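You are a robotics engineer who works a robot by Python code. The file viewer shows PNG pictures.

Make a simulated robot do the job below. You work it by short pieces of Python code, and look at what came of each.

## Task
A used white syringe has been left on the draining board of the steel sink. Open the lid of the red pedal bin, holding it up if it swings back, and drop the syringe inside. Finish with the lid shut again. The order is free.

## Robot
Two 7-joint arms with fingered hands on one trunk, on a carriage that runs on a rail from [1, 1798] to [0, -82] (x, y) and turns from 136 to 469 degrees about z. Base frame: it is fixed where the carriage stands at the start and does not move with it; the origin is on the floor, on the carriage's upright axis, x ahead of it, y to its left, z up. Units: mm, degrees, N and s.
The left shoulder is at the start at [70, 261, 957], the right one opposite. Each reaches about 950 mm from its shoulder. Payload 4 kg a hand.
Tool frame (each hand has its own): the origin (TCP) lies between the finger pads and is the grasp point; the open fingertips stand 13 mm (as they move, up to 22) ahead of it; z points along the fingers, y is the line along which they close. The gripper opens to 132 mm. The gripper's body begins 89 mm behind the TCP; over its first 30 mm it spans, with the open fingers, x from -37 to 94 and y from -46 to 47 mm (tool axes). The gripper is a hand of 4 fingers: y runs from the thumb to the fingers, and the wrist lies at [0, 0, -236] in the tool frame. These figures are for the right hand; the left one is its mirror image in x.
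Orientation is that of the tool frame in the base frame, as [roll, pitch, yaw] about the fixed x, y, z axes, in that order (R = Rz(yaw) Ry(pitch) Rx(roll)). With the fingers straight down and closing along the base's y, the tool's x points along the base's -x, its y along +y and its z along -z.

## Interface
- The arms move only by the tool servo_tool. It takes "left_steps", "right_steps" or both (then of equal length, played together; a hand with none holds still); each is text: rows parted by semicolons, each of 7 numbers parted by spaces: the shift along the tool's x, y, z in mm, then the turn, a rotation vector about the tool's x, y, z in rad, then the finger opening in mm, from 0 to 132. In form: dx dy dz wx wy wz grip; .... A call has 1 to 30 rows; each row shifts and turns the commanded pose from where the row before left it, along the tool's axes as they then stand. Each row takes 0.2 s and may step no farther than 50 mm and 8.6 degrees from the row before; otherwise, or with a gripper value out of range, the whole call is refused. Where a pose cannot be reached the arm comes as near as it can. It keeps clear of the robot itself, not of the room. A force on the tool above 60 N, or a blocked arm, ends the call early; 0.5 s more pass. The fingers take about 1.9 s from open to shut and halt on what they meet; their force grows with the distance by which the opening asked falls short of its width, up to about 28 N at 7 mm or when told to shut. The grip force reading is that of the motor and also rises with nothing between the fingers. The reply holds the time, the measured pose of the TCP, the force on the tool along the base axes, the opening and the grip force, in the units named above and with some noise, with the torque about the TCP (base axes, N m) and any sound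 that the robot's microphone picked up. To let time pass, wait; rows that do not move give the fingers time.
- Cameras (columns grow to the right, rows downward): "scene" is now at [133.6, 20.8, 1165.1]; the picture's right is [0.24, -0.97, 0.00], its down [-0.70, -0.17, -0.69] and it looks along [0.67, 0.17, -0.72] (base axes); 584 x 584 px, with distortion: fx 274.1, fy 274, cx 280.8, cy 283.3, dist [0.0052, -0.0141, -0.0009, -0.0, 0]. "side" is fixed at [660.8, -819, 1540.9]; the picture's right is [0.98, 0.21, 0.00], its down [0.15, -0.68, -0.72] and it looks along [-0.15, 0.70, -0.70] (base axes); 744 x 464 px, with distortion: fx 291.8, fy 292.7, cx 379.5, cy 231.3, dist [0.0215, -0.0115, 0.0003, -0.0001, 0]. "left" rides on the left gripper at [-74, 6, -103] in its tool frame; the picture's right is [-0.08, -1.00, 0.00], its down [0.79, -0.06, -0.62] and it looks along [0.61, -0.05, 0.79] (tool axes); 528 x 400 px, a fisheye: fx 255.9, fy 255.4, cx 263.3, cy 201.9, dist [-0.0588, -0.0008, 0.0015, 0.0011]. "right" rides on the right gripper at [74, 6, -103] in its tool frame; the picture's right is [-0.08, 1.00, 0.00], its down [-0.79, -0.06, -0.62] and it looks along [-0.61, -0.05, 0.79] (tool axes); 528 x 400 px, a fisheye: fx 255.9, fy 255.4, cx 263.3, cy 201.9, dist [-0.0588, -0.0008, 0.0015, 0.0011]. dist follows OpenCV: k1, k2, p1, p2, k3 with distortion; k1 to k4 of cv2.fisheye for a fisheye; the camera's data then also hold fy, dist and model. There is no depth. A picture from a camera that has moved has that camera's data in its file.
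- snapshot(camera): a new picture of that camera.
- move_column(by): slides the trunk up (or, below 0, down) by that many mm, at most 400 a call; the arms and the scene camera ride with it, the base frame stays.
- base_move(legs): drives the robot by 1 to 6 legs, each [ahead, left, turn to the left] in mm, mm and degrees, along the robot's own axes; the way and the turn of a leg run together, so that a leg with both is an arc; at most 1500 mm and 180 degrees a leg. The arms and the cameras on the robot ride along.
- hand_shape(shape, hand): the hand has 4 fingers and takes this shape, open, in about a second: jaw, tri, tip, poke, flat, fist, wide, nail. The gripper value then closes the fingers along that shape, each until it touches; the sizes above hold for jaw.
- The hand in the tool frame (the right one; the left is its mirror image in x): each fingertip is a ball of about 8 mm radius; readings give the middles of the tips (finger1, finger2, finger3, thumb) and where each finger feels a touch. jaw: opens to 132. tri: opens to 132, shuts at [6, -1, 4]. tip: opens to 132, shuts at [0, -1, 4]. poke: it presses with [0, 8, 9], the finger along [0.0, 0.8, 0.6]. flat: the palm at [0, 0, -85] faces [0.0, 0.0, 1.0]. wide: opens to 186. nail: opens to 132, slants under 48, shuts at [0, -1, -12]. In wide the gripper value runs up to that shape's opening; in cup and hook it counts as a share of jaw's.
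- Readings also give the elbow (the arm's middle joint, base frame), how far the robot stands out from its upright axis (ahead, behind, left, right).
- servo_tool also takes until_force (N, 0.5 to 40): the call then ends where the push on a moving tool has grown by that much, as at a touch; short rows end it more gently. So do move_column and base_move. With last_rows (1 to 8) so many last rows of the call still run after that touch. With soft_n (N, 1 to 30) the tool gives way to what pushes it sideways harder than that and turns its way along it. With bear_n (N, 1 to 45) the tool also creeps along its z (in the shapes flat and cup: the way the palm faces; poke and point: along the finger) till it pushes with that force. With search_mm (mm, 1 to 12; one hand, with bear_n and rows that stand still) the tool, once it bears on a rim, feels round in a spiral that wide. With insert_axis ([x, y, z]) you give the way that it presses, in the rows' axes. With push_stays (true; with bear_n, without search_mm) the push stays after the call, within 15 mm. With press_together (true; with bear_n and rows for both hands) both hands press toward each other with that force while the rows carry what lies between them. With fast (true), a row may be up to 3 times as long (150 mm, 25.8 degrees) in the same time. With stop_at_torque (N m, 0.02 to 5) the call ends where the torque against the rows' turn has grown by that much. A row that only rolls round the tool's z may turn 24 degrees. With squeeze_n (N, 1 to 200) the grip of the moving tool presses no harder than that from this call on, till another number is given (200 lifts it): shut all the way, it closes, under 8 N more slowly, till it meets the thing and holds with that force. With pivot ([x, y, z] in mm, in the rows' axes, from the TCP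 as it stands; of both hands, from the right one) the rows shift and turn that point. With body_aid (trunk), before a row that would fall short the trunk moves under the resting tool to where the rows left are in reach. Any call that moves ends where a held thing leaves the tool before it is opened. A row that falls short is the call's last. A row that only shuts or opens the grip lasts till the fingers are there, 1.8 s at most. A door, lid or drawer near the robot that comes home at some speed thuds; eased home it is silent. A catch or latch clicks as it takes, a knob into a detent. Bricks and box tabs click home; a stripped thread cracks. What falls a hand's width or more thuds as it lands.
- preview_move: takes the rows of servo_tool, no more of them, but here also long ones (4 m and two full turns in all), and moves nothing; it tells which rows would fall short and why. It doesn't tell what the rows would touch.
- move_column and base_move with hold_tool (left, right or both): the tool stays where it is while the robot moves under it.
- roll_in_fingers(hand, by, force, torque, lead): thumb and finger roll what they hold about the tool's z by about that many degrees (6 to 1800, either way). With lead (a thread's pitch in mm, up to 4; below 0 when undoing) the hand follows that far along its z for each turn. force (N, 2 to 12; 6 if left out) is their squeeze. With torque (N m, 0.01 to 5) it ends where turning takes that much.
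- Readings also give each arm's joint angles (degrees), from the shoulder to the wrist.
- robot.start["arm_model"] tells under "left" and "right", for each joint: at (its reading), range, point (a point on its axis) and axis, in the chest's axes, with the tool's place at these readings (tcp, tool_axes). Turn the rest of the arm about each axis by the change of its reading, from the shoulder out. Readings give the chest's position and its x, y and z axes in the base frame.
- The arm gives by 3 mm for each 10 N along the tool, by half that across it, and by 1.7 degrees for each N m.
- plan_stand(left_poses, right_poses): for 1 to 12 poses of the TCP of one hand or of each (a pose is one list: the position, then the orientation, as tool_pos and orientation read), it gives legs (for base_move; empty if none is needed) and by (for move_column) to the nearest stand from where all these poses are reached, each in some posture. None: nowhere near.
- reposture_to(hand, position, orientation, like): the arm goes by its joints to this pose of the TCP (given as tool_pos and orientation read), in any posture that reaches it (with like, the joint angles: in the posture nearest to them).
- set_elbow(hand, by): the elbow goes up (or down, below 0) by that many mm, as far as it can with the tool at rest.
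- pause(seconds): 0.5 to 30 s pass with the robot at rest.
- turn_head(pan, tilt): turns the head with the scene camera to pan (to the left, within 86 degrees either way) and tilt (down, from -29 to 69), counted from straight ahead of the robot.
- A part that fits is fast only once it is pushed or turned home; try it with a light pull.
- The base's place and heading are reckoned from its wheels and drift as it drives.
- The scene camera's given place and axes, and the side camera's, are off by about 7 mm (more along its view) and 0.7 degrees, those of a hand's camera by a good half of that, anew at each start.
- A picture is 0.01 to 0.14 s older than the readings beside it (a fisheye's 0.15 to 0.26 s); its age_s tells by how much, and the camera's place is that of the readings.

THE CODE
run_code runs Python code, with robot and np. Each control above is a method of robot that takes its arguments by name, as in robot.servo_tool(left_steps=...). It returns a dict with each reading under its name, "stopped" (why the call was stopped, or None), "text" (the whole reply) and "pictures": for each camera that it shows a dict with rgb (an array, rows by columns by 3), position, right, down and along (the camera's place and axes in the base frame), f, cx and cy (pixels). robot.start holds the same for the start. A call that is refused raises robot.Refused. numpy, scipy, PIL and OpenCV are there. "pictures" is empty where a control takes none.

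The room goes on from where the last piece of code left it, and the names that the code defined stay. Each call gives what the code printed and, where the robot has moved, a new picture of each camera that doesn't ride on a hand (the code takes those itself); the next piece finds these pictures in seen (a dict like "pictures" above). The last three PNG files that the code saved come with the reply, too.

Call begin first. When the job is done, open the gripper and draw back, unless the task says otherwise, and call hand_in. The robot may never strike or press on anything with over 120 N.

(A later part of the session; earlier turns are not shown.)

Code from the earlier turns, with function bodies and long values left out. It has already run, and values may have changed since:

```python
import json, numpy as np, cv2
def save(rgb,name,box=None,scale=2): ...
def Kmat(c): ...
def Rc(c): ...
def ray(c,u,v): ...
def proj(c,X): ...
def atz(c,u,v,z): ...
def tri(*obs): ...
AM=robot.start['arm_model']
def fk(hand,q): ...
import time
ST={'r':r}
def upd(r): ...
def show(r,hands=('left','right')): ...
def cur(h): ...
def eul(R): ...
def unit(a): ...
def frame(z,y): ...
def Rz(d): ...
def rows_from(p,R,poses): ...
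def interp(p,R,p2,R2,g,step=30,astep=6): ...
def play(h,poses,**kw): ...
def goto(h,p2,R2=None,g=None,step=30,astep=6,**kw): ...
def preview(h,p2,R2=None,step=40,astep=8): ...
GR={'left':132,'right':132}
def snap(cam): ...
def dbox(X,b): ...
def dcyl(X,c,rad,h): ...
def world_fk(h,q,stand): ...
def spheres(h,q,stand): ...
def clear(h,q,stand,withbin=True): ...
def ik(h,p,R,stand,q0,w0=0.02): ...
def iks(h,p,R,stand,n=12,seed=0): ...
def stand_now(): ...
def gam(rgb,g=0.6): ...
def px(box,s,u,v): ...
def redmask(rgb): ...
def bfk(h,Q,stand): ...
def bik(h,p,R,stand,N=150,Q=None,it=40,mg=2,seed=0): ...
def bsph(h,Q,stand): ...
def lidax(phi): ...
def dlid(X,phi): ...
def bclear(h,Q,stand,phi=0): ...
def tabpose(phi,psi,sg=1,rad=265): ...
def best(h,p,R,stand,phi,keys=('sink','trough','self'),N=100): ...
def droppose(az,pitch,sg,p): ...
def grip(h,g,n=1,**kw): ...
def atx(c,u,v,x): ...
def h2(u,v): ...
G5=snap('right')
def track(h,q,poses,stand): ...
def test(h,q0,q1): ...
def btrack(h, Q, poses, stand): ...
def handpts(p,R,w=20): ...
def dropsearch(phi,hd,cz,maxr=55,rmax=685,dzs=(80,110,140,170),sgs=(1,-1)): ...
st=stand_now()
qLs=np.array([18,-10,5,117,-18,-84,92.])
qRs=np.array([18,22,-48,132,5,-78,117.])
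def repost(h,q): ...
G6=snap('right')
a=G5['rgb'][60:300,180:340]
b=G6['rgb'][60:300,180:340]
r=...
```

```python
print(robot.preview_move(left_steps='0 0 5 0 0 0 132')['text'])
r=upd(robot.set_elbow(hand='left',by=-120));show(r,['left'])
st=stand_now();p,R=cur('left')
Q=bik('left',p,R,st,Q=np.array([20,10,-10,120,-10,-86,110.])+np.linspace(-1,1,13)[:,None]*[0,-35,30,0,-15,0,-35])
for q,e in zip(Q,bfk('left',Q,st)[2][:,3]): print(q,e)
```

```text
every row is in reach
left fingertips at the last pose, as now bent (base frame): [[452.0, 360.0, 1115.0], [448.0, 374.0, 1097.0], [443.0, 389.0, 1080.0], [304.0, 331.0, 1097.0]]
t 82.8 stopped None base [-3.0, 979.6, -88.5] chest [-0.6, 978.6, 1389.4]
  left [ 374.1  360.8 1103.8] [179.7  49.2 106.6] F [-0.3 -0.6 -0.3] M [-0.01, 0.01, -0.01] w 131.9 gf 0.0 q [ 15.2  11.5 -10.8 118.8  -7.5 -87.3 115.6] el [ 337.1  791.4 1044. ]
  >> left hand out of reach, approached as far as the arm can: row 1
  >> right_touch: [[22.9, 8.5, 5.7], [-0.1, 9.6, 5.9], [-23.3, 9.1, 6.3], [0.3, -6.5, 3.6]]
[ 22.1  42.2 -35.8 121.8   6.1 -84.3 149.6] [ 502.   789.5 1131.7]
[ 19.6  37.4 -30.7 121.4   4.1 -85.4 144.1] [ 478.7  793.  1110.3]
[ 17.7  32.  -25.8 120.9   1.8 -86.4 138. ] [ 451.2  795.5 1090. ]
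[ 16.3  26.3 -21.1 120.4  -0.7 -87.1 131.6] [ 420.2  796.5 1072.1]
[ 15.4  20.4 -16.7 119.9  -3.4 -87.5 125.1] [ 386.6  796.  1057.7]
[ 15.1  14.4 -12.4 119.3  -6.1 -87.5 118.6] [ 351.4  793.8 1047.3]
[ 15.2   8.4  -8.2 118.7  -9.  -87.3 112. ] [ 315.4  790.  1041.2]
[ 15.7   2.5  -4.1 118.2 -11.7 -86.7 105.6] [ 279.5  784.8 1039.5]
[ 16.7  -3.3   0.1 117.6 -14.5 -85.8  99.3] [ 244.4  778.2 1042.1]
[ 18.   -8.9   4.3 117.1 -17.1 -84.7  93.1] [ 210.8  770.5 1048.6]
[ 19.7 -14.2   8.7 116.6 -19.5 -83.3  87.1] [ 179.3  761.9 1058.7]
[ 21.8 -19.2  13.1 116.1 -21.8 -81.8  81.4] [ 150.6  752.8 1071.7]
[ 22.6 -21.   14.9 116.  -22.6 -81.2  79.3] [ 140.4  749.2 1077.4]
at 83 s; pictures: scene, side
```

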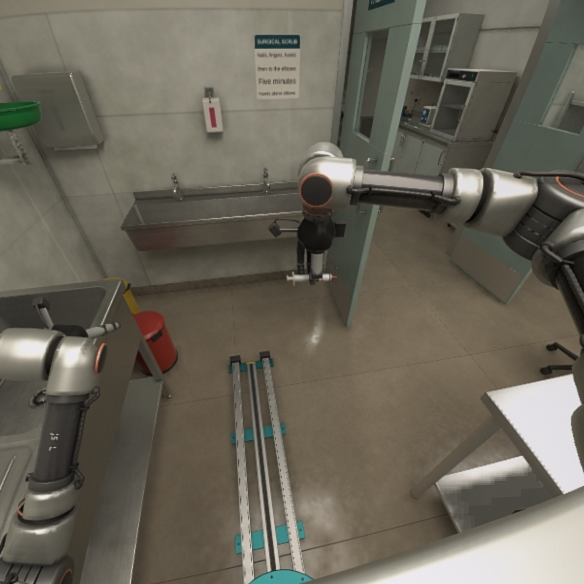

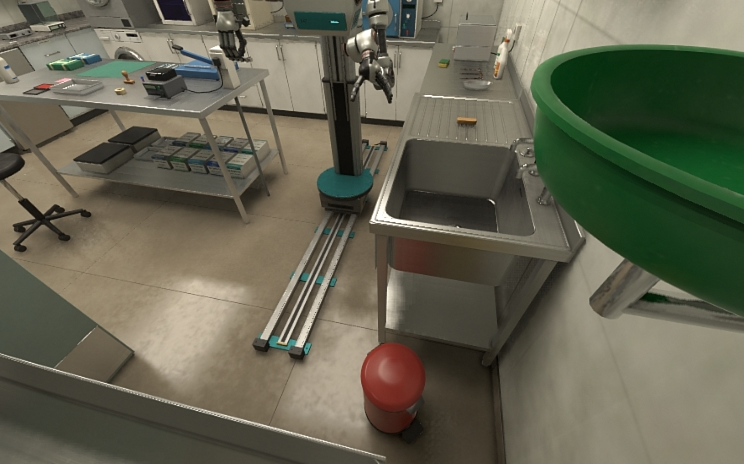

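```python
rows=';'.join(['0 0 0 0 0 0.14 132']*14)
print(robot.preview_move(left_steps=rows)['text'])
rows=';'.join(['0 0 0 0 0 -0.14 132']*14)
print(robot.preview_move(left_steps=rows)['text'])
p,R=cur('left');q=np.array(ST['r']['left_joint angles'])
for sg in (1,-1):
    T,ok=btrack('left',[q],[(p,R@Rz(sg*a)) for a in range(5,100,5)],st);print(sg,T[0,3::5])
```

```text
every row is in reach
left fingertips at the last pose, as now bent (base frame): [[340.0, 305.0, 1145.0], [362.0, 305.0, 1152.0], [384.0, 306.0, 1159.0], [390.0, 409.0, 1047.0]]
left hand would fall short: row 11, 12, 13, 14 (row 11: the arm would meet the robot's body; short by 0.0 mm and 8.0 degrees; another posture of the arm reaches the last pose; with body_aid the robot looks for a place from which the rows are in reach)
left fingertips at the last pose, as now bent (base frame): [[355.0, 403.0, 1041.0], [336.0, 391.0, 1048.0], [318.0, 379.0, 1054.0], [416.0, 322.0, 1154.0]]
1 [[ 15.3  19.1 -15.8 119.8  -3.9 -87.5 103.8]
 [ 16.7  28.2 -22.7 120.6   0.2 -86.9  88.8]
 [ 19.3  36.7 -30.  121.4   3.9 -85.5  73.3]
 [ 23.2  43.9 -37.8 122.    6.8 -83.8  56.7]]
-1 [[ 15.5   4.2  -5.3 118.3 -11.  -86.9 127.4]
 [ 17.   -5.    1.3 117.4 -15.3 -85.5 142.4]
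 [ 19.5 -13.6   8.2 116.6 -19.3 -83.5 157.8]
 [ 22.9 -21.5  15.3 115.9 -22.8 -81.  173.8]]
at 83 s; pictures: scene, side
```

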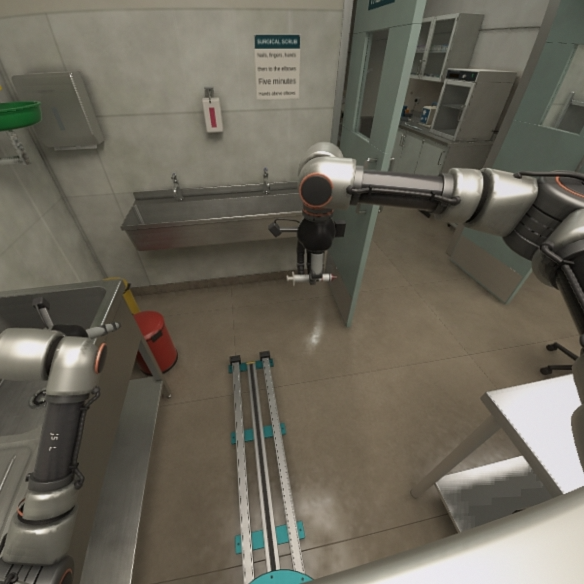

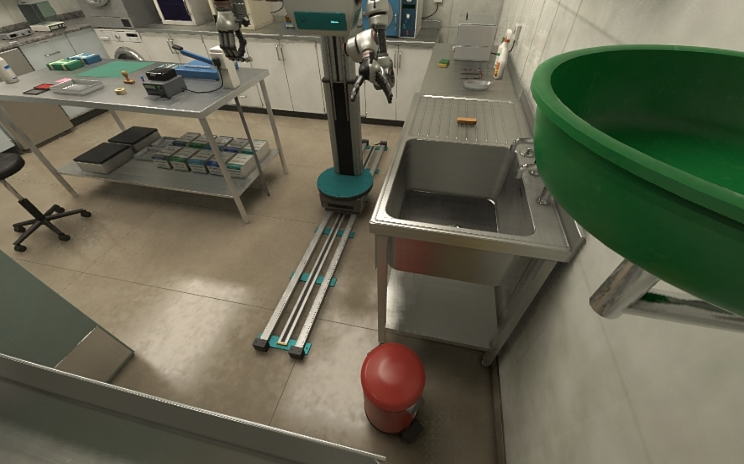

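```python
pLs,RLs=cur('left')
r=goto('left',pLs,RLs@Rz(-48),astep=6);show(r,['left'])
r=upd(robot.set_elbow(hand='left',by=20));show(r,['left'])
```

```text
t 85.0 stopped None base [-3.1, 979.6, -88.5] chest [1.3, 980.0, 1390.7]
  left [ 374.   360.6 1103.7] [-139.2   30.6  166.7] F [ 0.6 -0.8  0.1] M [0.0, 0.0, -0.01] w 131.9 gf 0.1 q [ 17.3  -6.8   2.2 116.9 -16.4 -84.6 144. ] el [ 224.7  776.1 1048. ]
  >> right_touch: [[23.6, 8.7, 6.4], [0.1, 9.5, 5.8], [-22.3, 9.8, 6.1], [-0.6, -7.1, 3.5]]
  >> left joints allow a turn about the tool's z of: [360.0, 0.0]
t 86.3 stopped None base [-3.0, 979.6, -88.5] chest [1.6, 980.0, 1390.4]
  left [ 374.4  360.5 1103.5] [-139.3   30.8  166.7] F [ 0.4 -0.2  0.1] M [-0.04, -0.01, -0.01] w 131.9 gf 0.0 q [ 15.4  17.2 -15.1 119.1  -5.4 -87.2 170.2] el [ 367.9  796.7 1053.4]
  >> right_touch: [[23.3, 9.3, 5.4], [0.1, 9.3, 6.3], [-23.6, 9.3, 5.9], [-0.4, -6.9, 4.2]]
at 86 s; pictures: scene, side
```

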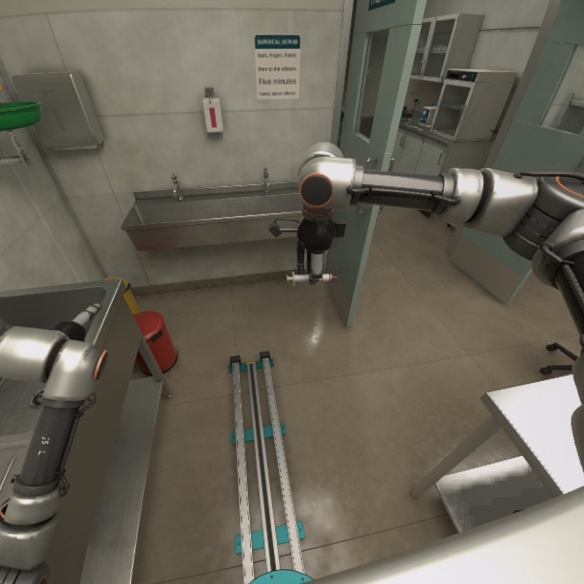

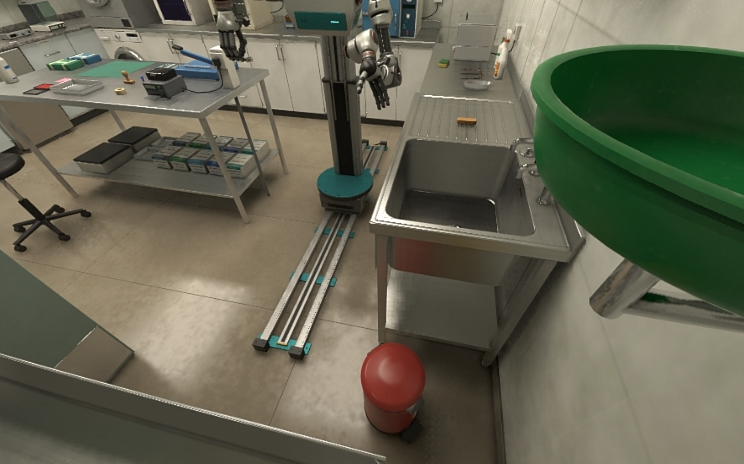

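```python
r=goto('left',pLs,RLs,astep=6);show(r,['left'])
for phi,psi in ((0,15),(20,25),(40,35),(60,45),(75,52),(85,62)):
  for hd in (-48,-58,-68,-76):
    stB=(0,-80,hd,820)
    base=np.array([45,0,0,60,-10,-85,100.]) if phi<30 else np.array([20,0,0,120,-15,-95,100.])
    Q=bik('left',*tabpose(phi,psi,1),stB,Q=base+np.linspace(-1,1,25)[:,None]*[0,-40,60,0,-30,0,-40],it=25,mg=0)
    if not len(Q): print(phi,hd,None);continue
    o=bclear('left',Q,stB)['sink'];i=np.argsort(Q[:,1])
    print(phi,hd,[(j,int(np.interp(j,Q[i,1],o[i]))) for j in (-15,-10,-5,0,5,10,15) if Q[:,1].min()<=j<=Q[:,1].max()],Q[i[len(i)//2]].round())
```

```text
t 88.6 stopped None base [-3.1, 979.6, -88.5] chest [1.6, 979.9, 1390.3]
  left [ 375.5  360.8 1103.8] [179.   49.3 106.1] F [ 0.4 -0.8  0. ] M [0.01, -0.02, 0.0] w 131.9 gf 0.1 q [ 16.4  25.3 -21.  120.   -1.5 -87.  130.5] el [ 418.2  795.4 1070.7]
  >> right_touch: [[23.2, 10.6, 6.6], [-0.4, 9.2, 6.0], [-22.9, 9.2, 5.9], [0.2, -6.0, 4.2]]
  >> left joints allow a turn about the tool's z of: [360.0, -80.0]
0 -48 [(-10, 50), (-5, 27), (0, 3), (5, -22), (10, -44)] [ 53.  -5.  -3.  35.  -4. -73. 103.]
0 -58 [(-10, 102), (-5, 79), (0, 51), (5, 23), (10, -4), (15, -30)] [ 42.   3.   6.  56.  -5. -83. 101.]
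0 -68 [(-5, 122), (0, 104), (5, 74), (10, 42), (15, 11)] [ 33.   9.  15.  70.  -3. -89.  99.]
0 -76 [(0, 124), (5, 117), (10, 83), (15, 47)] [ 26.  14.  24.  78.  -1. -93.  98.]
20 -48 [(-15, 83), (-10, 57), (-5, 31), (0, 4), (5, -19), (10, -42), (15, -65)] [ 42.  -7.  -1.  68.  -9. -86. 100.]
20 -58 [(-15, 131), (-10, 106), (-5, 77), (0, 48), (5, 19), (10, -9), (15, -35)] [ 36.  -0.   7.  81.  -9. -92.  99.]
20 -68 [(-15, 137), (-10, 133), (-5, 127), (0, 97), (5, 64), (10, 32), (15, 1)] [ 29.   6.  16.  91.  -6. -96.  97.]
20 -76 [(-5, 132), (0, 127), (5, 106), (10, 69), (15, 33)] [ 24.  11.  25.  98.  -4. -99.  96.]
40 -48 [(-15, 97), (-10, 71), (-5, 45), (0, 19), (5, -7), (10, -33), (15, -56)] [ 34.  -5.  -7.  94.  -9. -94. 102.]
40 -58 [(-15, 138), (-10, 110), (-5, 81), (0, 53), (5, 26), (10, 2), (15, -19)] [ 29.   1.   2. 104.  -9. -99. 100.]
40 -68 [(-15, 140), (-10, 138), (-5, 124), (0, 91), (5, 59), (10, 29), (15, 1)] [  23.    6.   13.  113.   -7. -102.   99.]
40 -76 [(-10, 138), (-5, 136), (0, 127), (5, 93), (10, 56), (15, 23)] [  18.   10.   23.  119.   -4. -105.   98.]
60 -48 [(-15, 93), (-10, 86), (-5, 62), (0, 38), (5, 15), (10, -5), (15, -26)] [ 26.  -7. -10. 116. -15. -98. 101.]
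60 -58 [(-15, 93), (-10, 93), (-5, 87), (0, 62), (5, 36), (10, 12), (15, -9)] [  22.   -2.   -1.  125.  -14. -102.   99.]
60 -68 [(-15, 93), (-10, 93), (-5, 93), (0, 88), (5, 61), (10, 34), (15, 7)] [  17.    3.   10.  133.  -12. -106.   98.]
60 -76 [(-15, 93), (-10, 93), (-5, 93), (0, 93), (5, 82), (10, 51), (15, 21)] [  12.    7.   21.  138.   -9. -108.   98.]
75 -48 [(-15, 52), (-10, 52), (-5, 52), (0, 52), (5, 49), (10, 31), (15, 9)] [ 18.  -8. -15. 130. -21. -98.  99.]
75 -58 [(-15, 52), (-10, 52), (-5, 52), (0, 52), (5, 52), (10, 43), (15, 22)] [  14.   -4.   -5.  139.  -20. -102.   98.]
75 -68 None
75 -76 None
85 -48 [(-15, 59), (-10, 59), (-5, 59), (0, 59), (5, 59), (10, 59), (15, 53)] [  6.  -9. -19. 139. -27. -86.  99.]
85 -58 None
85 -68 None
85 -76 None
at 89 s; pictures: scene, side
```

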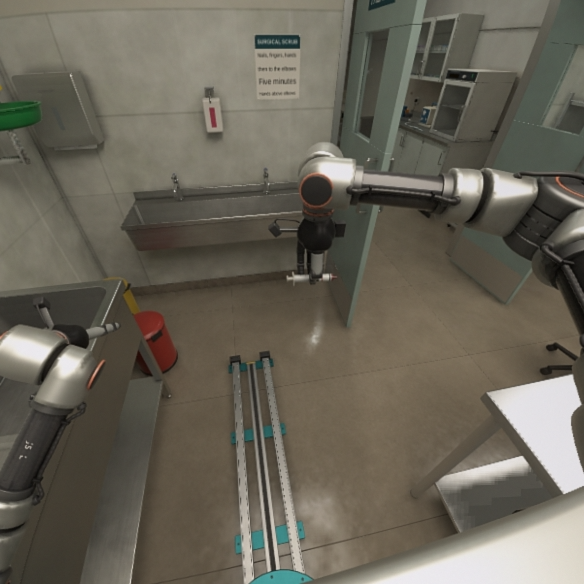

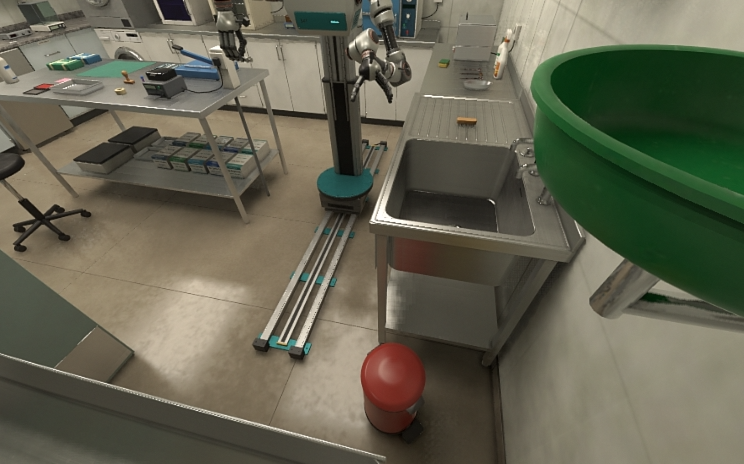

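```python
r=upd(robot.set_elbow(hand='left',by=-40));show(r,['left'])
r=goto('left',pLs,RLs@Rz(50),astep=6);show(r,['left'])
r=upd(robot.set_elbow(hand='left',by=-90));show(r,['left'])
r=goto('left',pLs,RLs,astep=6);show(r,['left'])
r=upd(robot.hand_shape(shape='tip',hand='left'));print(r['left_fingertips'])
r=upd(robot.pause(seconds=1.5));show(r)
```

```text
t 89.5 stopped None base [-3.0, 979.6, -88.5] chest [0.9, 979.8, 1391.0]
  left [ 374.8  359.7 1104.1] [179.4  49.3 106.2] F [ 0.2 -1.1  0.6] M [0.01, 0.01, -0.01] w 131.9 gf 0.1 q [ 15.1  11.  -10.3 118.7  -7.7 -87.  114.7] el [ 332.5  791.5 1043.9]
  >> right_touch: [[23.0, 9.2, 7.3], [0.2, 8.9, 5.6], [-23.3, 8.7, 6.5], [-0.2, -5.0, 4.1]]
t 92.1 stopped None base [-3.1, 979.6, -88.5] chest [1.6, 980.0, 1390.3]
  left [ 374.2  362.3 1102.7] [138.   28.9  45.6] F [-0.6  0.2 -0.5] M [0.01, -0.02, 0.0] w 131.9 gf 0.0 q [ 17.   28.9 -24.1 120.6  -0.1 -86.8  85.1] el [ 433.3  794.8 1079.3]
  >> right_touch: [[23.1, 8.7, 5.8], [0.3, 9.0, 6.0], [-22.8, 10.3, 7.5], [0.1, -6.3, 4.3]]
  >> left joints allow a turn about the tool's z of: [330.0, -100.0]
t 93.1 stopped None base [-3.0, 979.6, -88.5] chest [-0.5, 977.7, 1390.0]
  left [ 372.1  363.1 1102.8] [138.2  29.1  45.5] F [0.  1.3 0.1] M [0.01, -0.02, 0.0] w 131.9 gf 0.1 q [ 15.1  11.  -10.6 119.1  -7.8 -87.5  65.3] el [ 333.4  794.9 1043. ]
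  >> left hand out of reach, approached as far as the arm can: row 1
  >> right_touch: [[23.1, 9.2, 5.7], [-0.1, 8.3, 6.1], [-23.0, 9.6, 6.6], [-0.1, -6.5, 5.4]]
t 95.4 stopped None base [-3.1, 979.6, -88.5] chest [-0.2, 978.6, 1390.7]
  left [ 374.9  359.5 1104.2] [179.6  49.  106.6] F [-0.2 -0.3 -0.1] M [-0.03, 0.0, 0.01] w 131.9 gf 0.0 q [ 17.8  -7.2   2.7 116.5 -16.4 -84.9  95.1] el [ 224.6  772.4 1046.6]
  >> right_touch: [[23.6, 9.3, 6.8], [0.0, 9.0, 6.7], [-23.0, 9.5, 7.2], [0.1, -5.8, 4.0]]
  >> left joints allow a turn about the tool's z of: [360.0, 0.0]
[[-22.6, 101.9, -12.4], [-0.8, 74.2, 5.2], [22.9, 101.8, -11.4], [0.0, -75.2, 4.3]]
t 97.8 stopped None base [-3.1, 979.6, -88.5] chest [-0.2, 978.7, 1390.6]
  left [ 375.   359.6 1104.2] [179.3  48.9 106.2] F [ 0.  -0.8  0.4] M [0.01, 0.01, -0.02] w 131.9 gf 0.1 q [ 17.8  -7.2   2.6 116.5 -16.5 -84.9  95.1] el [ 224.6  772.4 1046.6]
  right [-173.5  371.5 1217.3] [-180.    -0.4   -6.8] F [ 0.9  0.7 -0.6] M [0.02, -0.01, -0.02] w 14.0 gf 13.5 q [ 98.9  36.9 -91.5 103.9  97.9 -91.7  75.6] el [-448.8  585.1 1437.8]
  >> left_mean force: [-0.05, -0.03, 0.12]
  >> right_mean force: [0.06, -0.16, -0.15]
  >> right_touch: [[23.3, 8.5, 6.8], [-0.4, 8.6, 5.8], [-22.3, 8.5, 7.0], [0.4, -5.8, 4.4]]
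at 98 s; pictures: scene, side
```

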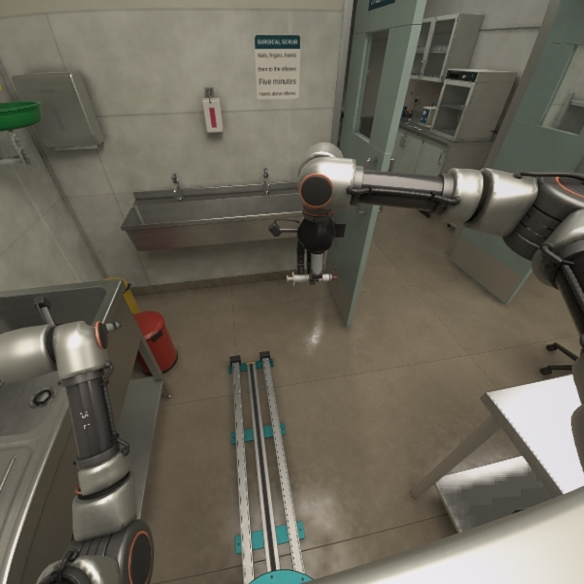

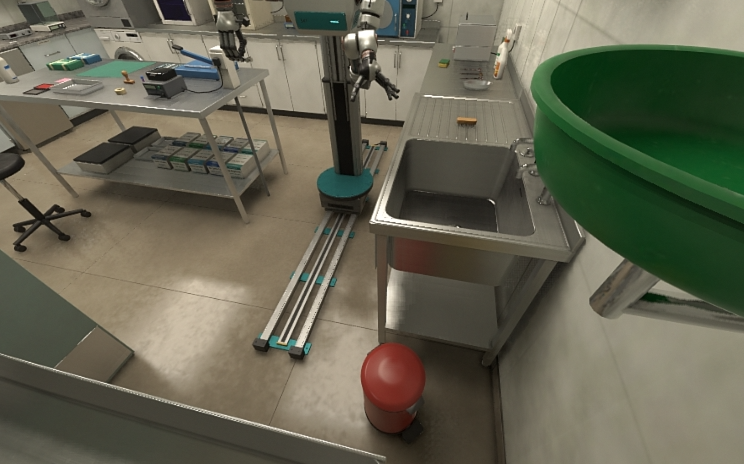

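```python
print(ST['r']['right_fingertips'])
G7=snap('right')
save(np.hstack([G5['rgb'][60:300,190:330],G6['rgb'][60:300,190:330],G7['rgb'][60:300,190:330]]),'a.png',None,3.5)
c=snap('scene');u,v=proj(c,cur('right')[0])[0];save(c['rgb'],'b.png',(int(u)-40,int(v)-40,int(u)+40,int(v)+20),12)
```

```text
[[23.3, 14.6, 4.9], [0.2, 15.3, 3.4], [-23.1, 15.5, 4.9], [-0.2, -13.3, 2.2]]
at 98 s; pictures: a.png, b.png
```

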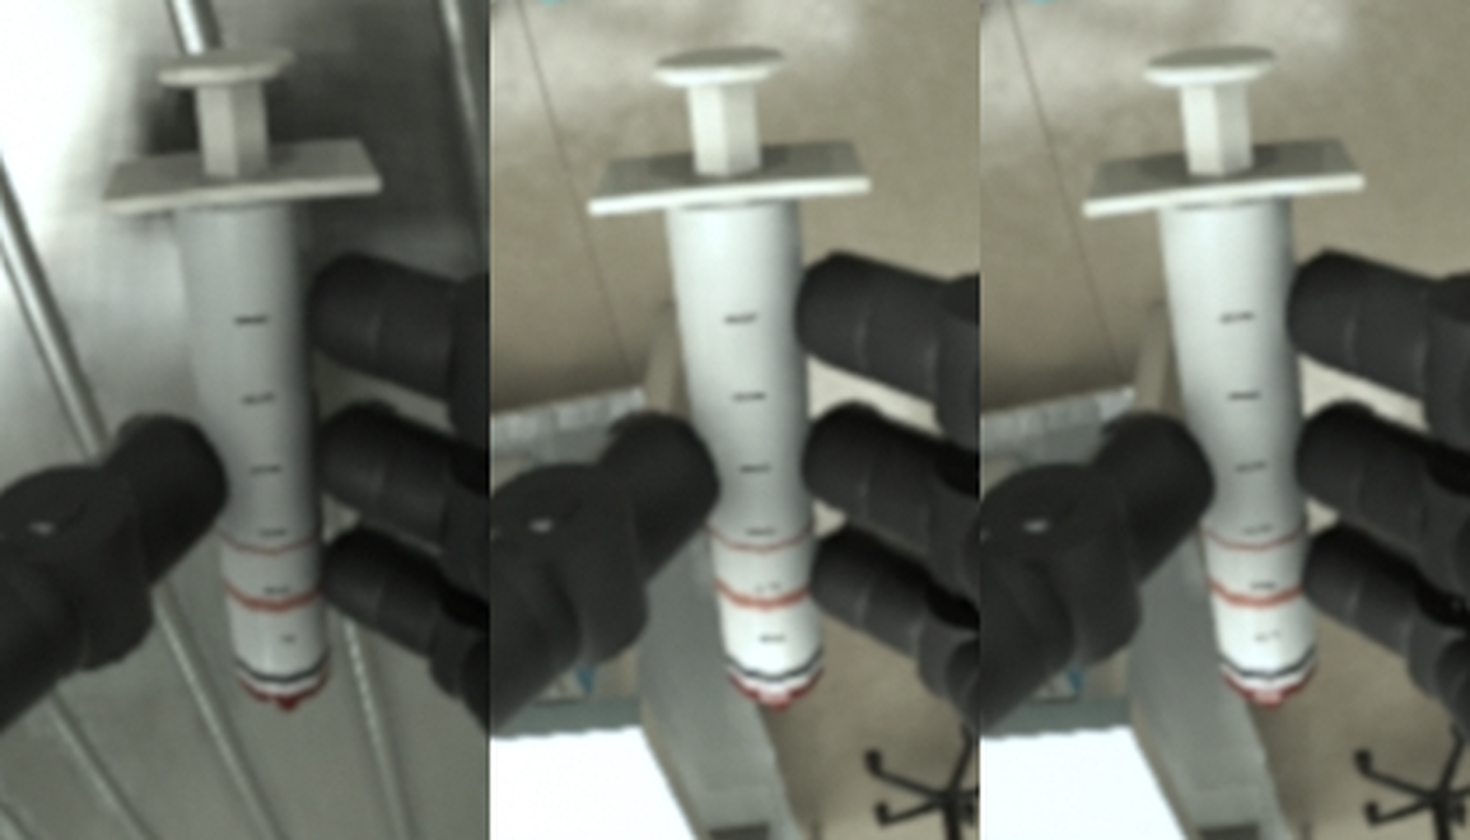

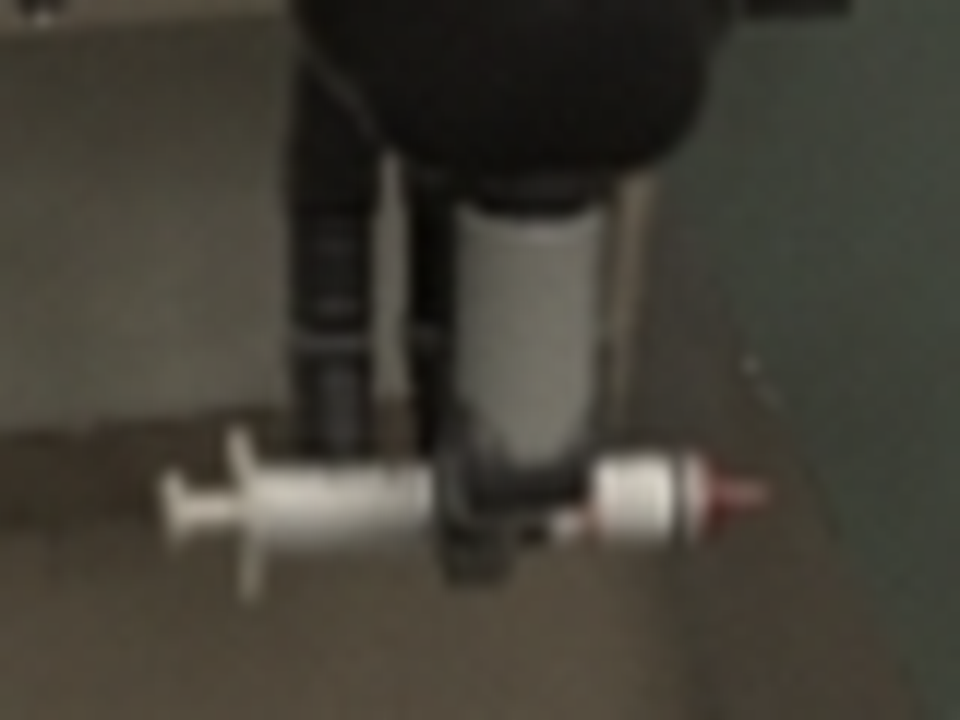

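```python
r=upd(robot.servo_tool(right_steps='0 0 -1 0 0 0 0;0 0 -1 0 0 0 0',squeeze_n=8));show(r,['right'])
st=stand_now();p,R=cur('right');p2,R2,_,_=world_fk('right',qRs,st)
poses=interp(p,R,p2,R2,0,15,5)
T,ok=btrack('right',[r['right_joint angles']],poses,st);print(ok,len(poses),T[0,::4],T[0,-1],{k:round(v.min()) for k,v in bclear('right',T[0],st).items()})
print(preview('right',p2,R2))
```

```text
t 98.6 stopped None base [-3.1, 979.6, -88.5] chest [-0.3, 978.8, 1390.6]
  right [-171.7  374.1 1220.8] [-180.    -0.2   -6.8] F [-0.9 -0.2  0.5] M [-0.01, -0.02, 0.01] w 14.0 gf 8.5 q [ 99.1  36.9 -91.3 104.1  98.1 -91.9  75.7] el [-447.7  582.8 1442.7]
  >> right_touch: [[22.7, 9.2, 6.4], [0.0, 9.1, 6.1], [-22.8, 8.6, 6.8], [-0.1, -7.0, 5.2]]
  >> right joints allow a turn about the tool's z of: [100.0, -240.0]
[ True] 15 [[ 97.9  38.1 -91.1 107.1  96.1 -88.1  80.4]
 [ 92.   44.3 -91.6 120.4  81.8 -73.4 101. ]
 [ 81.9  47.6 -93.6 130.4  55.3 -63.7 126.1]
 [ 66.1  45.9 -94.2 133.4  21.1 -63.4 150.6]] [ 57.5  43.1 -93.9 131.9   4.5 -65.6 160.8] {'sink': 597, 'trough': 1152, 'wallx': 1120, 'wally': 1444, 'floor': 1124, 'taps': 936, 'table': 25, 'door': 942, 'shelf': 834, 'bin': 1269, 'lid': 1249, 'self': 145}
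every row is in reach
right fingertips at the last pose, as now bent (base frame): [[-57.0, 410.0, 1119.0], [-66.0, 420.0, 1100.0], [-75.0, 432.0, 1082.0], [-43.0, 438.0, 1101.0]]
at 99 s; pictures: scene, side
```

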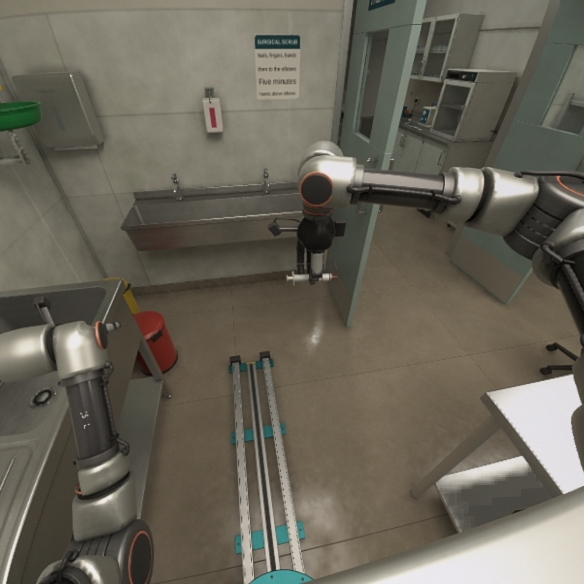

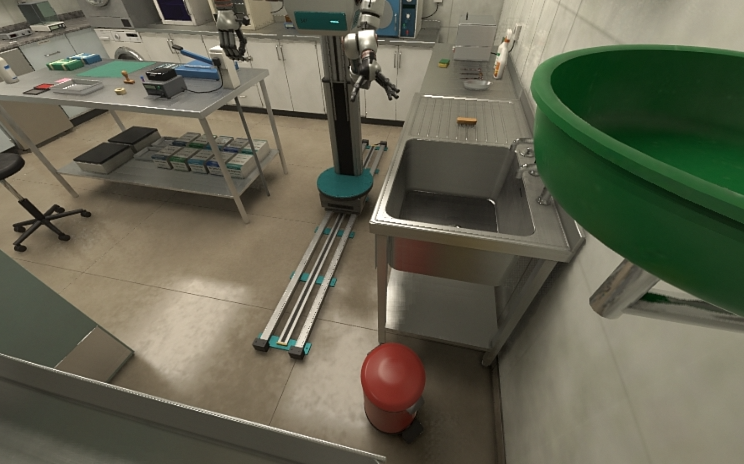

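```python
r=upd(robot.base_move(legs=[[1050,-27,0]]));show(r)
st=stand_now();p,R=cur('right');p2,R2,_,_=world_fk('right',qRs,st)
poses=interp(p,R,p2,R2,0,15,5)
T,ok=btrack('right',[r['right_joint angles']],poses,st);cl={k:round(v.min()) for k,v in bclear('right',T[0],st).items()};print(cl)
if min(cl.values())>80:
    r=play('right',poses);show(r,['right'])
    r=upd(robot.set_elbow(hand='right',by=-170));show(r,['right'])
upd(robot.turn_head(pan=40,tilt=50))
```

```text
t 104.5 stopped None base [1.1, -71.3, -89.1] chest [0.1, -71.1, 1390.6]
  left [ 364.2 -696.  1103.2] [179.4  49.  105.3] F [0.1 0.  0.1] M [0.0, 0.0, -0.03] w 131.9 gf 0.0 q [ 17.8  -7.2   2.6 116.5 -16.5 -84.9  95. ] el [ 219.4 -280.4 1047.8]
  right [-184.7 -673.6 1219.8] [-180.    -0.2   -7.7] F [ 0.5  0.1 -0.9] M [0.0, -0.01, 0.01] w 13.8 gf 7.4 q [ 99.   36.9 -91.3 103.9  98.1 -91.9  75.6] el [-456.7 -459.6 1440. ]
  >> right_touch: [[22.4, 8.8, 7.5], [-0.7, 9.4, 6.3], [-23.4, 9.3, 7.0], [0.2, -7.6, 4.9]]
{'sink': 702, 'trough': 322, 'wallx': 1125, 'wally': 397, 'floor': 1124, 'taps': 1063, 'table': 648, 'door': 163, 'shelf': 976, 'bin': 978, 'lid': 953, 'self': 145}
t 108.0 stopped None base [1.1, -71.3, -89.1] chest [0.9, -71.7, 1390.9]
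  right [ -58.8 -614.4 1104. ] [175.8 -53.  -54.1] F [-0.1  0.7  0.2] M [0.01, 0.01, -0.03] w 13.8 gf 8.1 q [ 53.9  42.5 -89.9 132.    4.8 -66.1 157.8] el [-484.1 -386.5 1215.7]
  >> right_touch: [[22.7, 9.3, 6.8], [0.0, 9.1, 5.6], [-22.9, 8.9, 6.8], [0.1, -6.1, 5.0]]
  >> right joints allow a turn about the tool's z of: [90.0, -360.0]
t 109.5 stopped None base [1.0, -71.4, -89.1] chest [-0.7, -69.8, 1390.6]
  right [ -58.9 -614.6 1103.8] [175.9 -52.8 -54.1] F [-0.6  0.3 -0.7] M [-0.03, -0.02, -0.02] w 13.8 gf 8.3 q [ 14.8  17.3 -43.5 132.    5.  -79.3 110.8] el [-346.6 -259.3 1042.6]
  >> right_touch: [[23.2, 9.3, 7.3], [0.3, 8.2, 6.7], [-22.8, 8.2, 7.0], [0.5, -7.5, 5.2]]
at 111 s; pictures: scene, side
```

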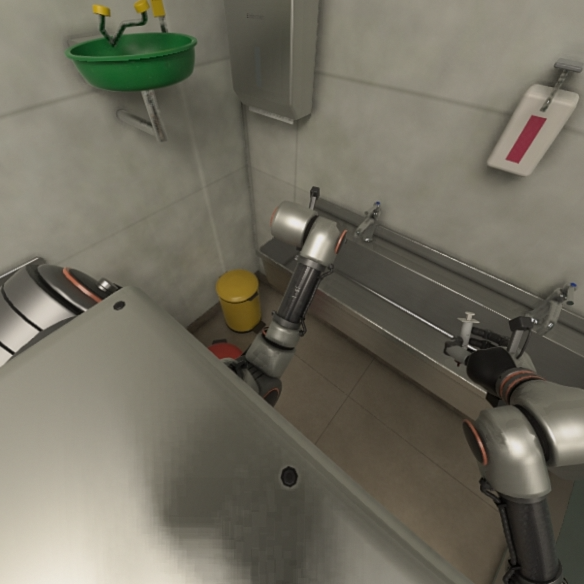

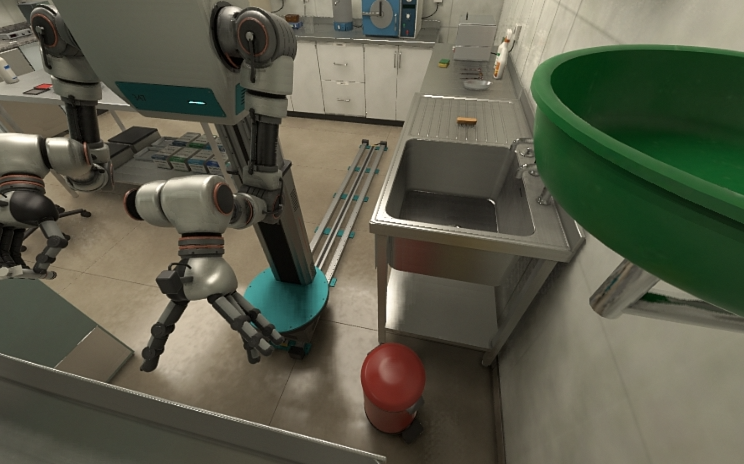

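```python
def report(phi=0,st=None):
    r=ST['r'];st=st or stand_now()
    for h in('left','right'):
        o=bclear(h,r[h+'_joint angles'],st,phi);print('  clr',h,{k:round(v.min()) for k,v in o.items() if v.min()<200},np.array(r[h+'_joint angles']))
for cz in (1390,1200,1100,1000,900,820):
    print(cz,world_fk('left',r['left_joint angles'],(0,-80,-59,cz))[0]);report(0,(0,-80,-59,cz))
r=upd(robot.base_move(legs=[[10,0,0],[0,0,30]]));show(r)
r=upd(robot.move_column(by=-300));show(r);report()
```

```text
1390 [ 629.  -437.7 1102.6]
  clr left {'sink': 174, 'self': 100} [ 17.8  -7.2   2.6 116.5 -16.5 -84.9  95.1]
  clr right {'self': 135} [ 14.8  17.3 -43.8 131.9   4.5 -79.3 111.1]
1200 [ 629.  -437.7  912.6]
  clr left {'sink': 106, 'self': 100} [ 17.8  -7.2   2.6 116.5 -16.5 -84.9  95.1]
  clr right {'trough': 178, 'self': 135} [ 14.8  17.3 -43.8 131.9   4.5 -79.3 111.1]
1100 [ 629.  -437.7  812.6]
  clr left {'sink': 106, 'self': 100} [ 17.8  -7.2   2.6 116.5 -16.5 -84.9  95.1]
  clr right {'trough': 138, 'self': 135} [ 14.8  17.3 -43.8 131.9   4.5 -79.3 111.1]
1000 [ 629.  -437.7  712.6]
  clr left {'sink': 106, 'self': 100} [ 17.8  -7.2   2.6 116.5 -16.5 -84.9  95.1]
  clr right {'trough': 131, 'self': 135} [ 14.8  17.3 -43.8 131.9   4.5 -79.3 111.1]
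900 [ 629.  -437.7  612.6]
  clr left {'sink': 106, 'self': 100} [ 17.8  -7.2   2.6 116.5 -16.5 -84.9  95.1]
  clr right {'trough': 131, 'self': 135} [ 14.8  17.3 -43.8 131.9   4.5 -79.3 111.1]
820 [ 629.  -437.7  532.6]
  clr left {'sink': 106, 'lid': 178, 'self': 100} [ 17.8  -7.2   2.6 116.5 -16.5 -84.9  95.1]
  clr right {'trough': 131, 'self': 135} [ 14.8  17.3 -43.8 131.9   4.5 -79.3 111.1]
t 113.8 stopped None base [-0.5, -81.6, -59.7] chest [0.3, -79.0, 1389.5]
  left [ 626.5 -443.  1103.8] [179.4  49.  135.1] F [-0.7  0.  -0.7] M [-0.04, 0.03, -0.02] w 131.9 gf 0.0 q [ 17.8  -7.2   2.6 116.5 -16.5 -84.9  95.1] el [ 294.9 -153.  1046.4]
  right [ 219.9 -580.7 1102.7] [175.7 -53.  -24.2] F [0.1 0.5 0. ] M [0.01, 0.03, 0.01] w 13.8 gf 8.3 q [ 14.8  17.3 -43.8 132.    4.5 -79.3 111.1] el [-207.6 -417.5 1045. ]
  >> right_touch: [[23.1, 8.8, 6.4], [0.3, 8.5, 5.7], [-22.8, 9.0, 7.4], [-0.1, -7.2, 4.6]]
t 117.9 stopped None base [-0.5, -81.6, -59.7] chest [-1.0, -78.6, 1090.8]
  left [ 625.7 -441.5  805.7] [179.3  49.  135.1] F [ 0.7 -0.1  0.4] M [-0.02, 0.02, 0.0] w 131.9 gf 0.0 q [ 17.8  -7.1   2.6 116.5 -16.5 -84.9  95.1] el [ 292.9 -154.7  750.3]
  right [ 218.  -581.3  804.6] [175.8 -53.  -24.4] F [-0.8 -0.8 -0.9] M [0.03, 0.03, 0.0] w 13.0 gf 7.6 q [ 14.7  17.4 -43.8 131.9   4.5 -79.1 111.1] el [-208.3 -415.9  745.9]
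  >> right_touch: [[23.6, 8.1, 6.9], [-0.7, 8.2, 5.9], [-22.9, 7.7, 7.0], [0.3, -6.7, 5.0]]
  clr left {'sink': 110, 'self': 100} [ 17.8  -7.1   2.6 116.5 -16.5 -84.9  95.1]
  clr right {'trough': 136, 'self': 135} [ 14.7  17.4 -43.8 131.9   4.5 -79.1 111.1]
at 118 s; pictures: scene, side
```

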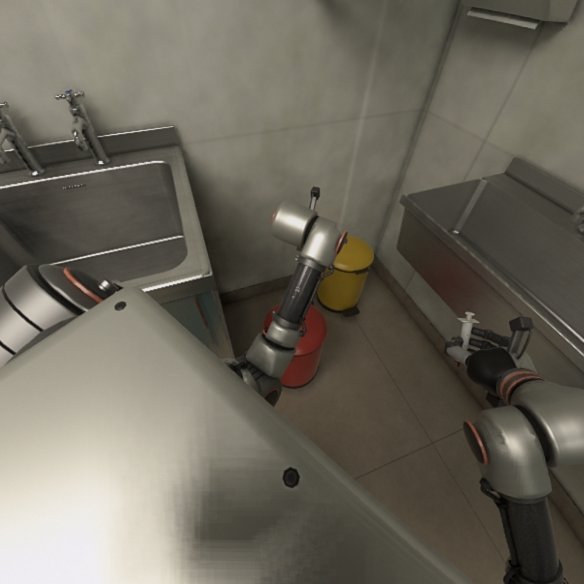

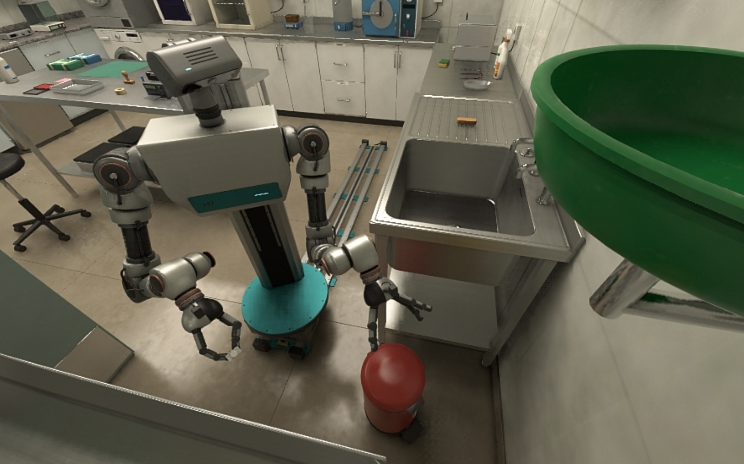

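```python
r=upd(robot.move_column(by=-268));show(r);report();print(r['right_fingertips'])
L1=snap('left');save(L1['rgb'],'a.png',None,2)
G8=snap('right')
save(np.hstack([G5['rgb'][60:300,190:330],G7['rgb'][60:300,190:330],G8['rgb'][60:300,190:330]]),'b.png',None,3.5)
```

```text
t 121.7 stopped None base [-0.5, -81.6, -59.7] chest [-0.2, -79.4, 822.9]
  left [ 626.5 -442.   536.1] [179.3  48.9 135.2] F [0.5 0.8 0.2] M [-0.04, -0.02, -0.01] w 131.9 gf 0.2 q [ 17.8  -7.1   2.6 116.5 -16.4 -84.8  95.1] el [ 292.  -152.4  479.3]
  right [ 217.4 -582.   537. ] [175.8 -53.1 -24.3] F [-0.7  0.3 -0.1] M [0.0, -0.02, 0.01] w 13.0 gf 8.0 q [ 14.7  17.4 -43.8 131.9   4.5 -79.2 111.1] el [-210.2 -419.4  480.7]
  >> right_touch: [[22.6, 8.0, 7.5], [-0.2, 8.6, 5.8], [-22.9, 8.2, 7.0], [-0.3, -7.2, 4.8]]
  clr left {'sink': 109, 'lid': 182, 'self': 100} [ 17.8  -7.1   2.6 116.5 -16.4 -84.8  95.1]
  clr right {'trough': 129, 'self': 135} [ 14.7  17.4 -43.8 131.9   4.5 -79.2 111.1]
[[22.8, 13.5, 4.3], [-0.1, 13.8, 5.3], [-23.1, 14.8, 5.2], [-0.8, -14.1, 2.6]]
at 122 s; pictures: scene, side, a.png, b.png
```

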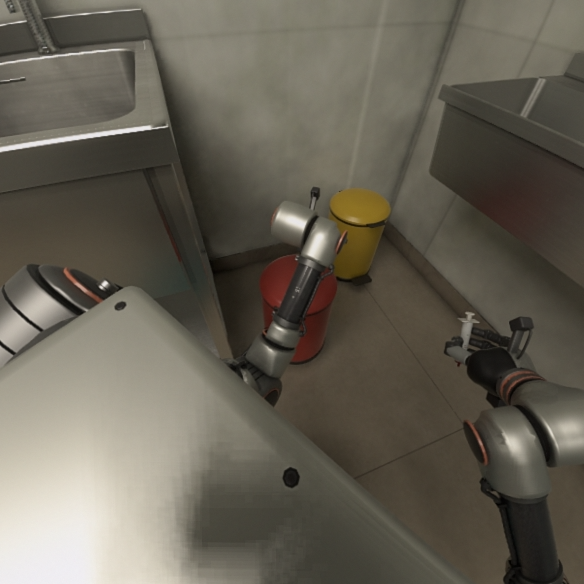

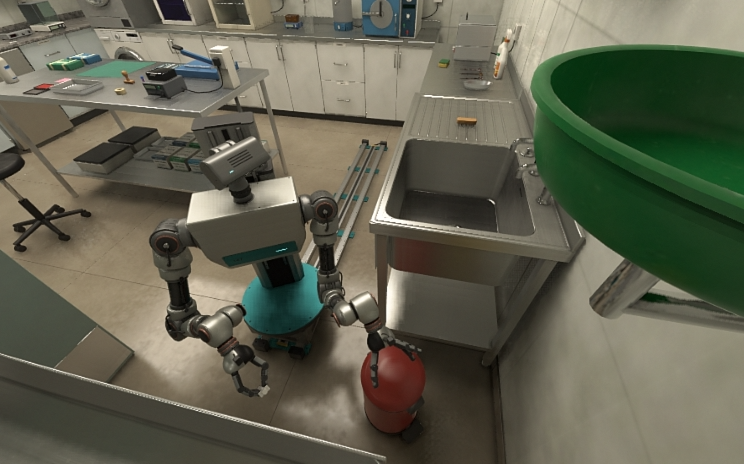

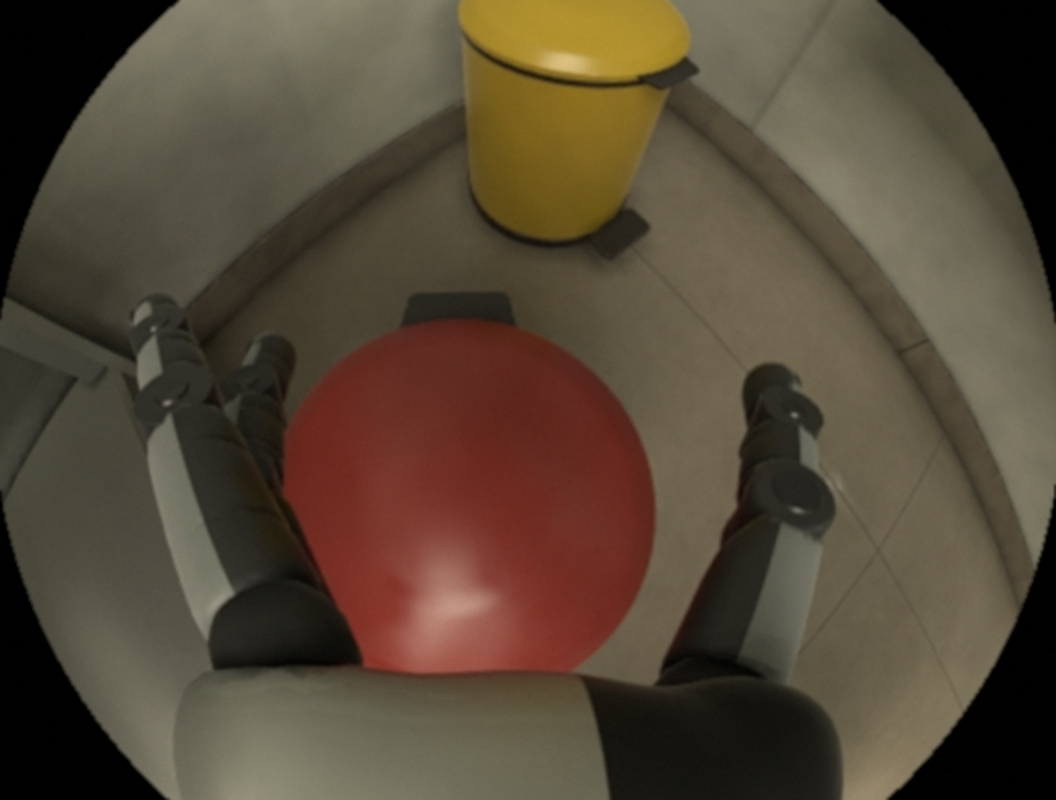

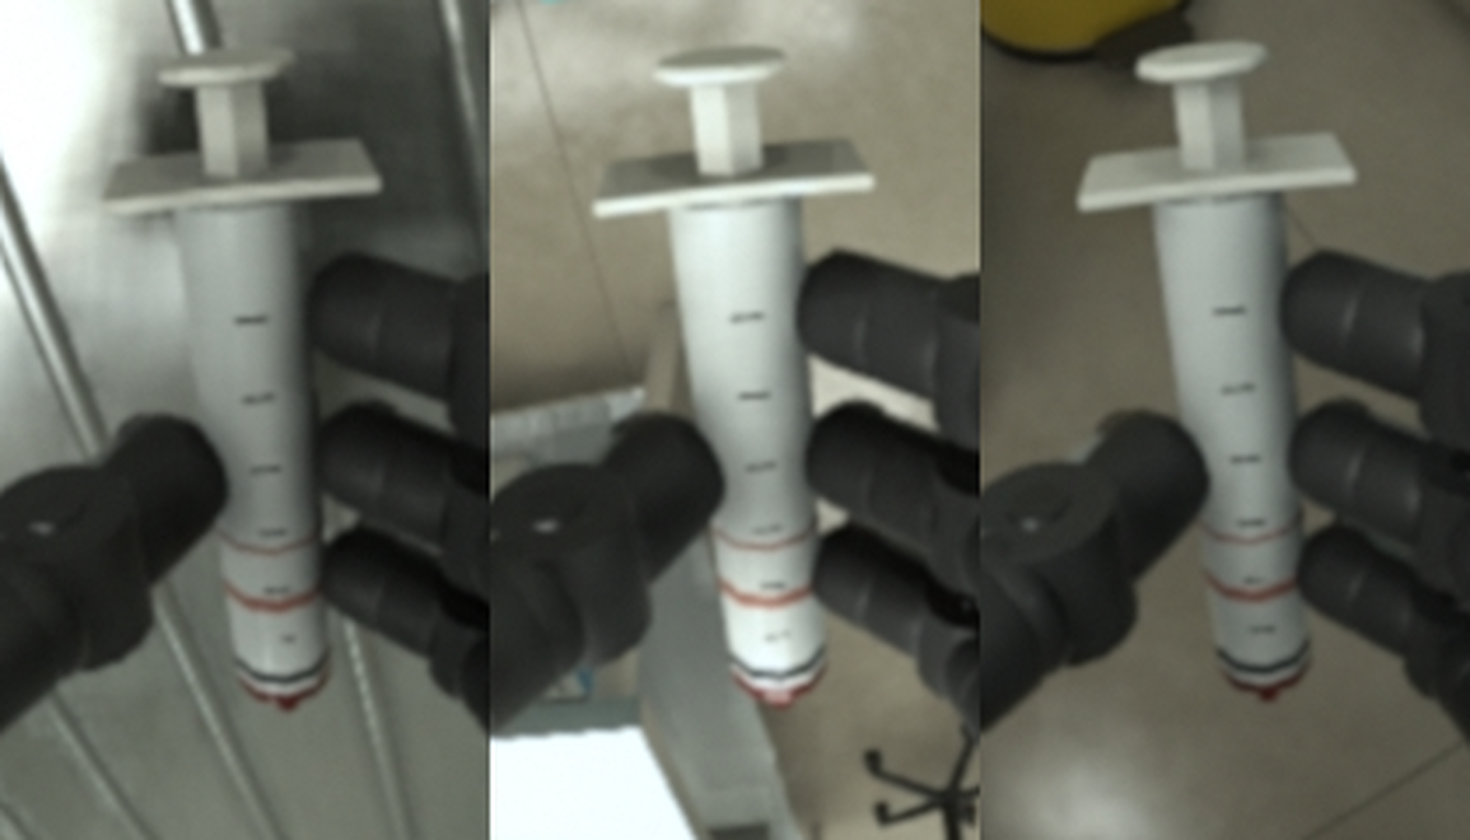

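```python
print(atz(L1,*h2(409,294),356),atz(L1,*h2(508,292),356))
def safeplay(h,poses,phi=0,minclr=35,keys=('sink','trough'),**kw):
    st=stand_now();T,ok=btrack(h,[ST['r'][h+'_joint angles']],poses,st)
    o=bclear(h,T[0],st,phi);lo,hi=np.array(AM[h]['range']).T
    m=min(o[k].min() for k in keys);mg=np.minimum(T[0]-lo,hi-T[0]).min()
    print('  plan',h,ok,T[0,-1],'clr',round(m),'margin',round(mg))
    if not ok[0] or m<minclr or mg<0: raise RuntimeError('unsafe plan')
    GR[h]=poses[-1][2]
    return play(h,poses,**kw)
def sgoto(h,p2,R2=None,g=None,step=25,astep=5,**kw):
    p,R=cur(h)
    return safeplay(h,interp(p,R,p2,R if R2 is None else R2,GR[h] if g is None else g,step,astep),**kw)
pT,RT=tabpose(0,15,1)
r=sgoto('left',pT+[0,0,70],tabpose(0,20,1)[1],g=100);show(r,['left']);report()
time.sleep(0.3)
L2=snap('left');save(gam(L2['rgb'],0.75),'a.png',None,2)
```

```text
[ 748.5 -459.5  356. ] [ 706.8 -508.6  356. ]
  plan left [ True] [ 39.4   2.    9.2  71.7  -7.6 -91.   98.2] clr 48 margin 17
t 124.0 stopped None base [-0.5, -81.6, -59.7] chest [-0.2, -79.4, 822.9]
  left [ 719.6 -481.2  423.3] [-179.9   20.1  138.9] F [ 0.3  0.5 -0.5] M [0.01, 0.01, -0.01] w 98.8 gf 0.1 q [ 39.6   1.3   9.8  71.4  -8.1 -90.6  97.4] el [ 405.  -226.5  555.6]
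  >> right_touch: [[23.5, 8.0, 7.1], [-0.3, 7.7, 6.1], [-23.0, 7.9, 6.6], [-0.9, -7.0, 5.1]]
  >> left joints allow a turn about the tool's z of: [320.0, -90.0]
  clr left {'sink': 52, 'trough': 192, 'bin': 132, 'lid': 102, 'self': 117} [ 39.6   1.3   9.8  71.4  -8.1 -90.6  97.4]
  clr right {'trough': 129, 'self': 135} [ 14.7  17.4 -43.8 131.9   4.5 -79.1 111.1]
at 124 s; pictures: scene, side, a.png
```

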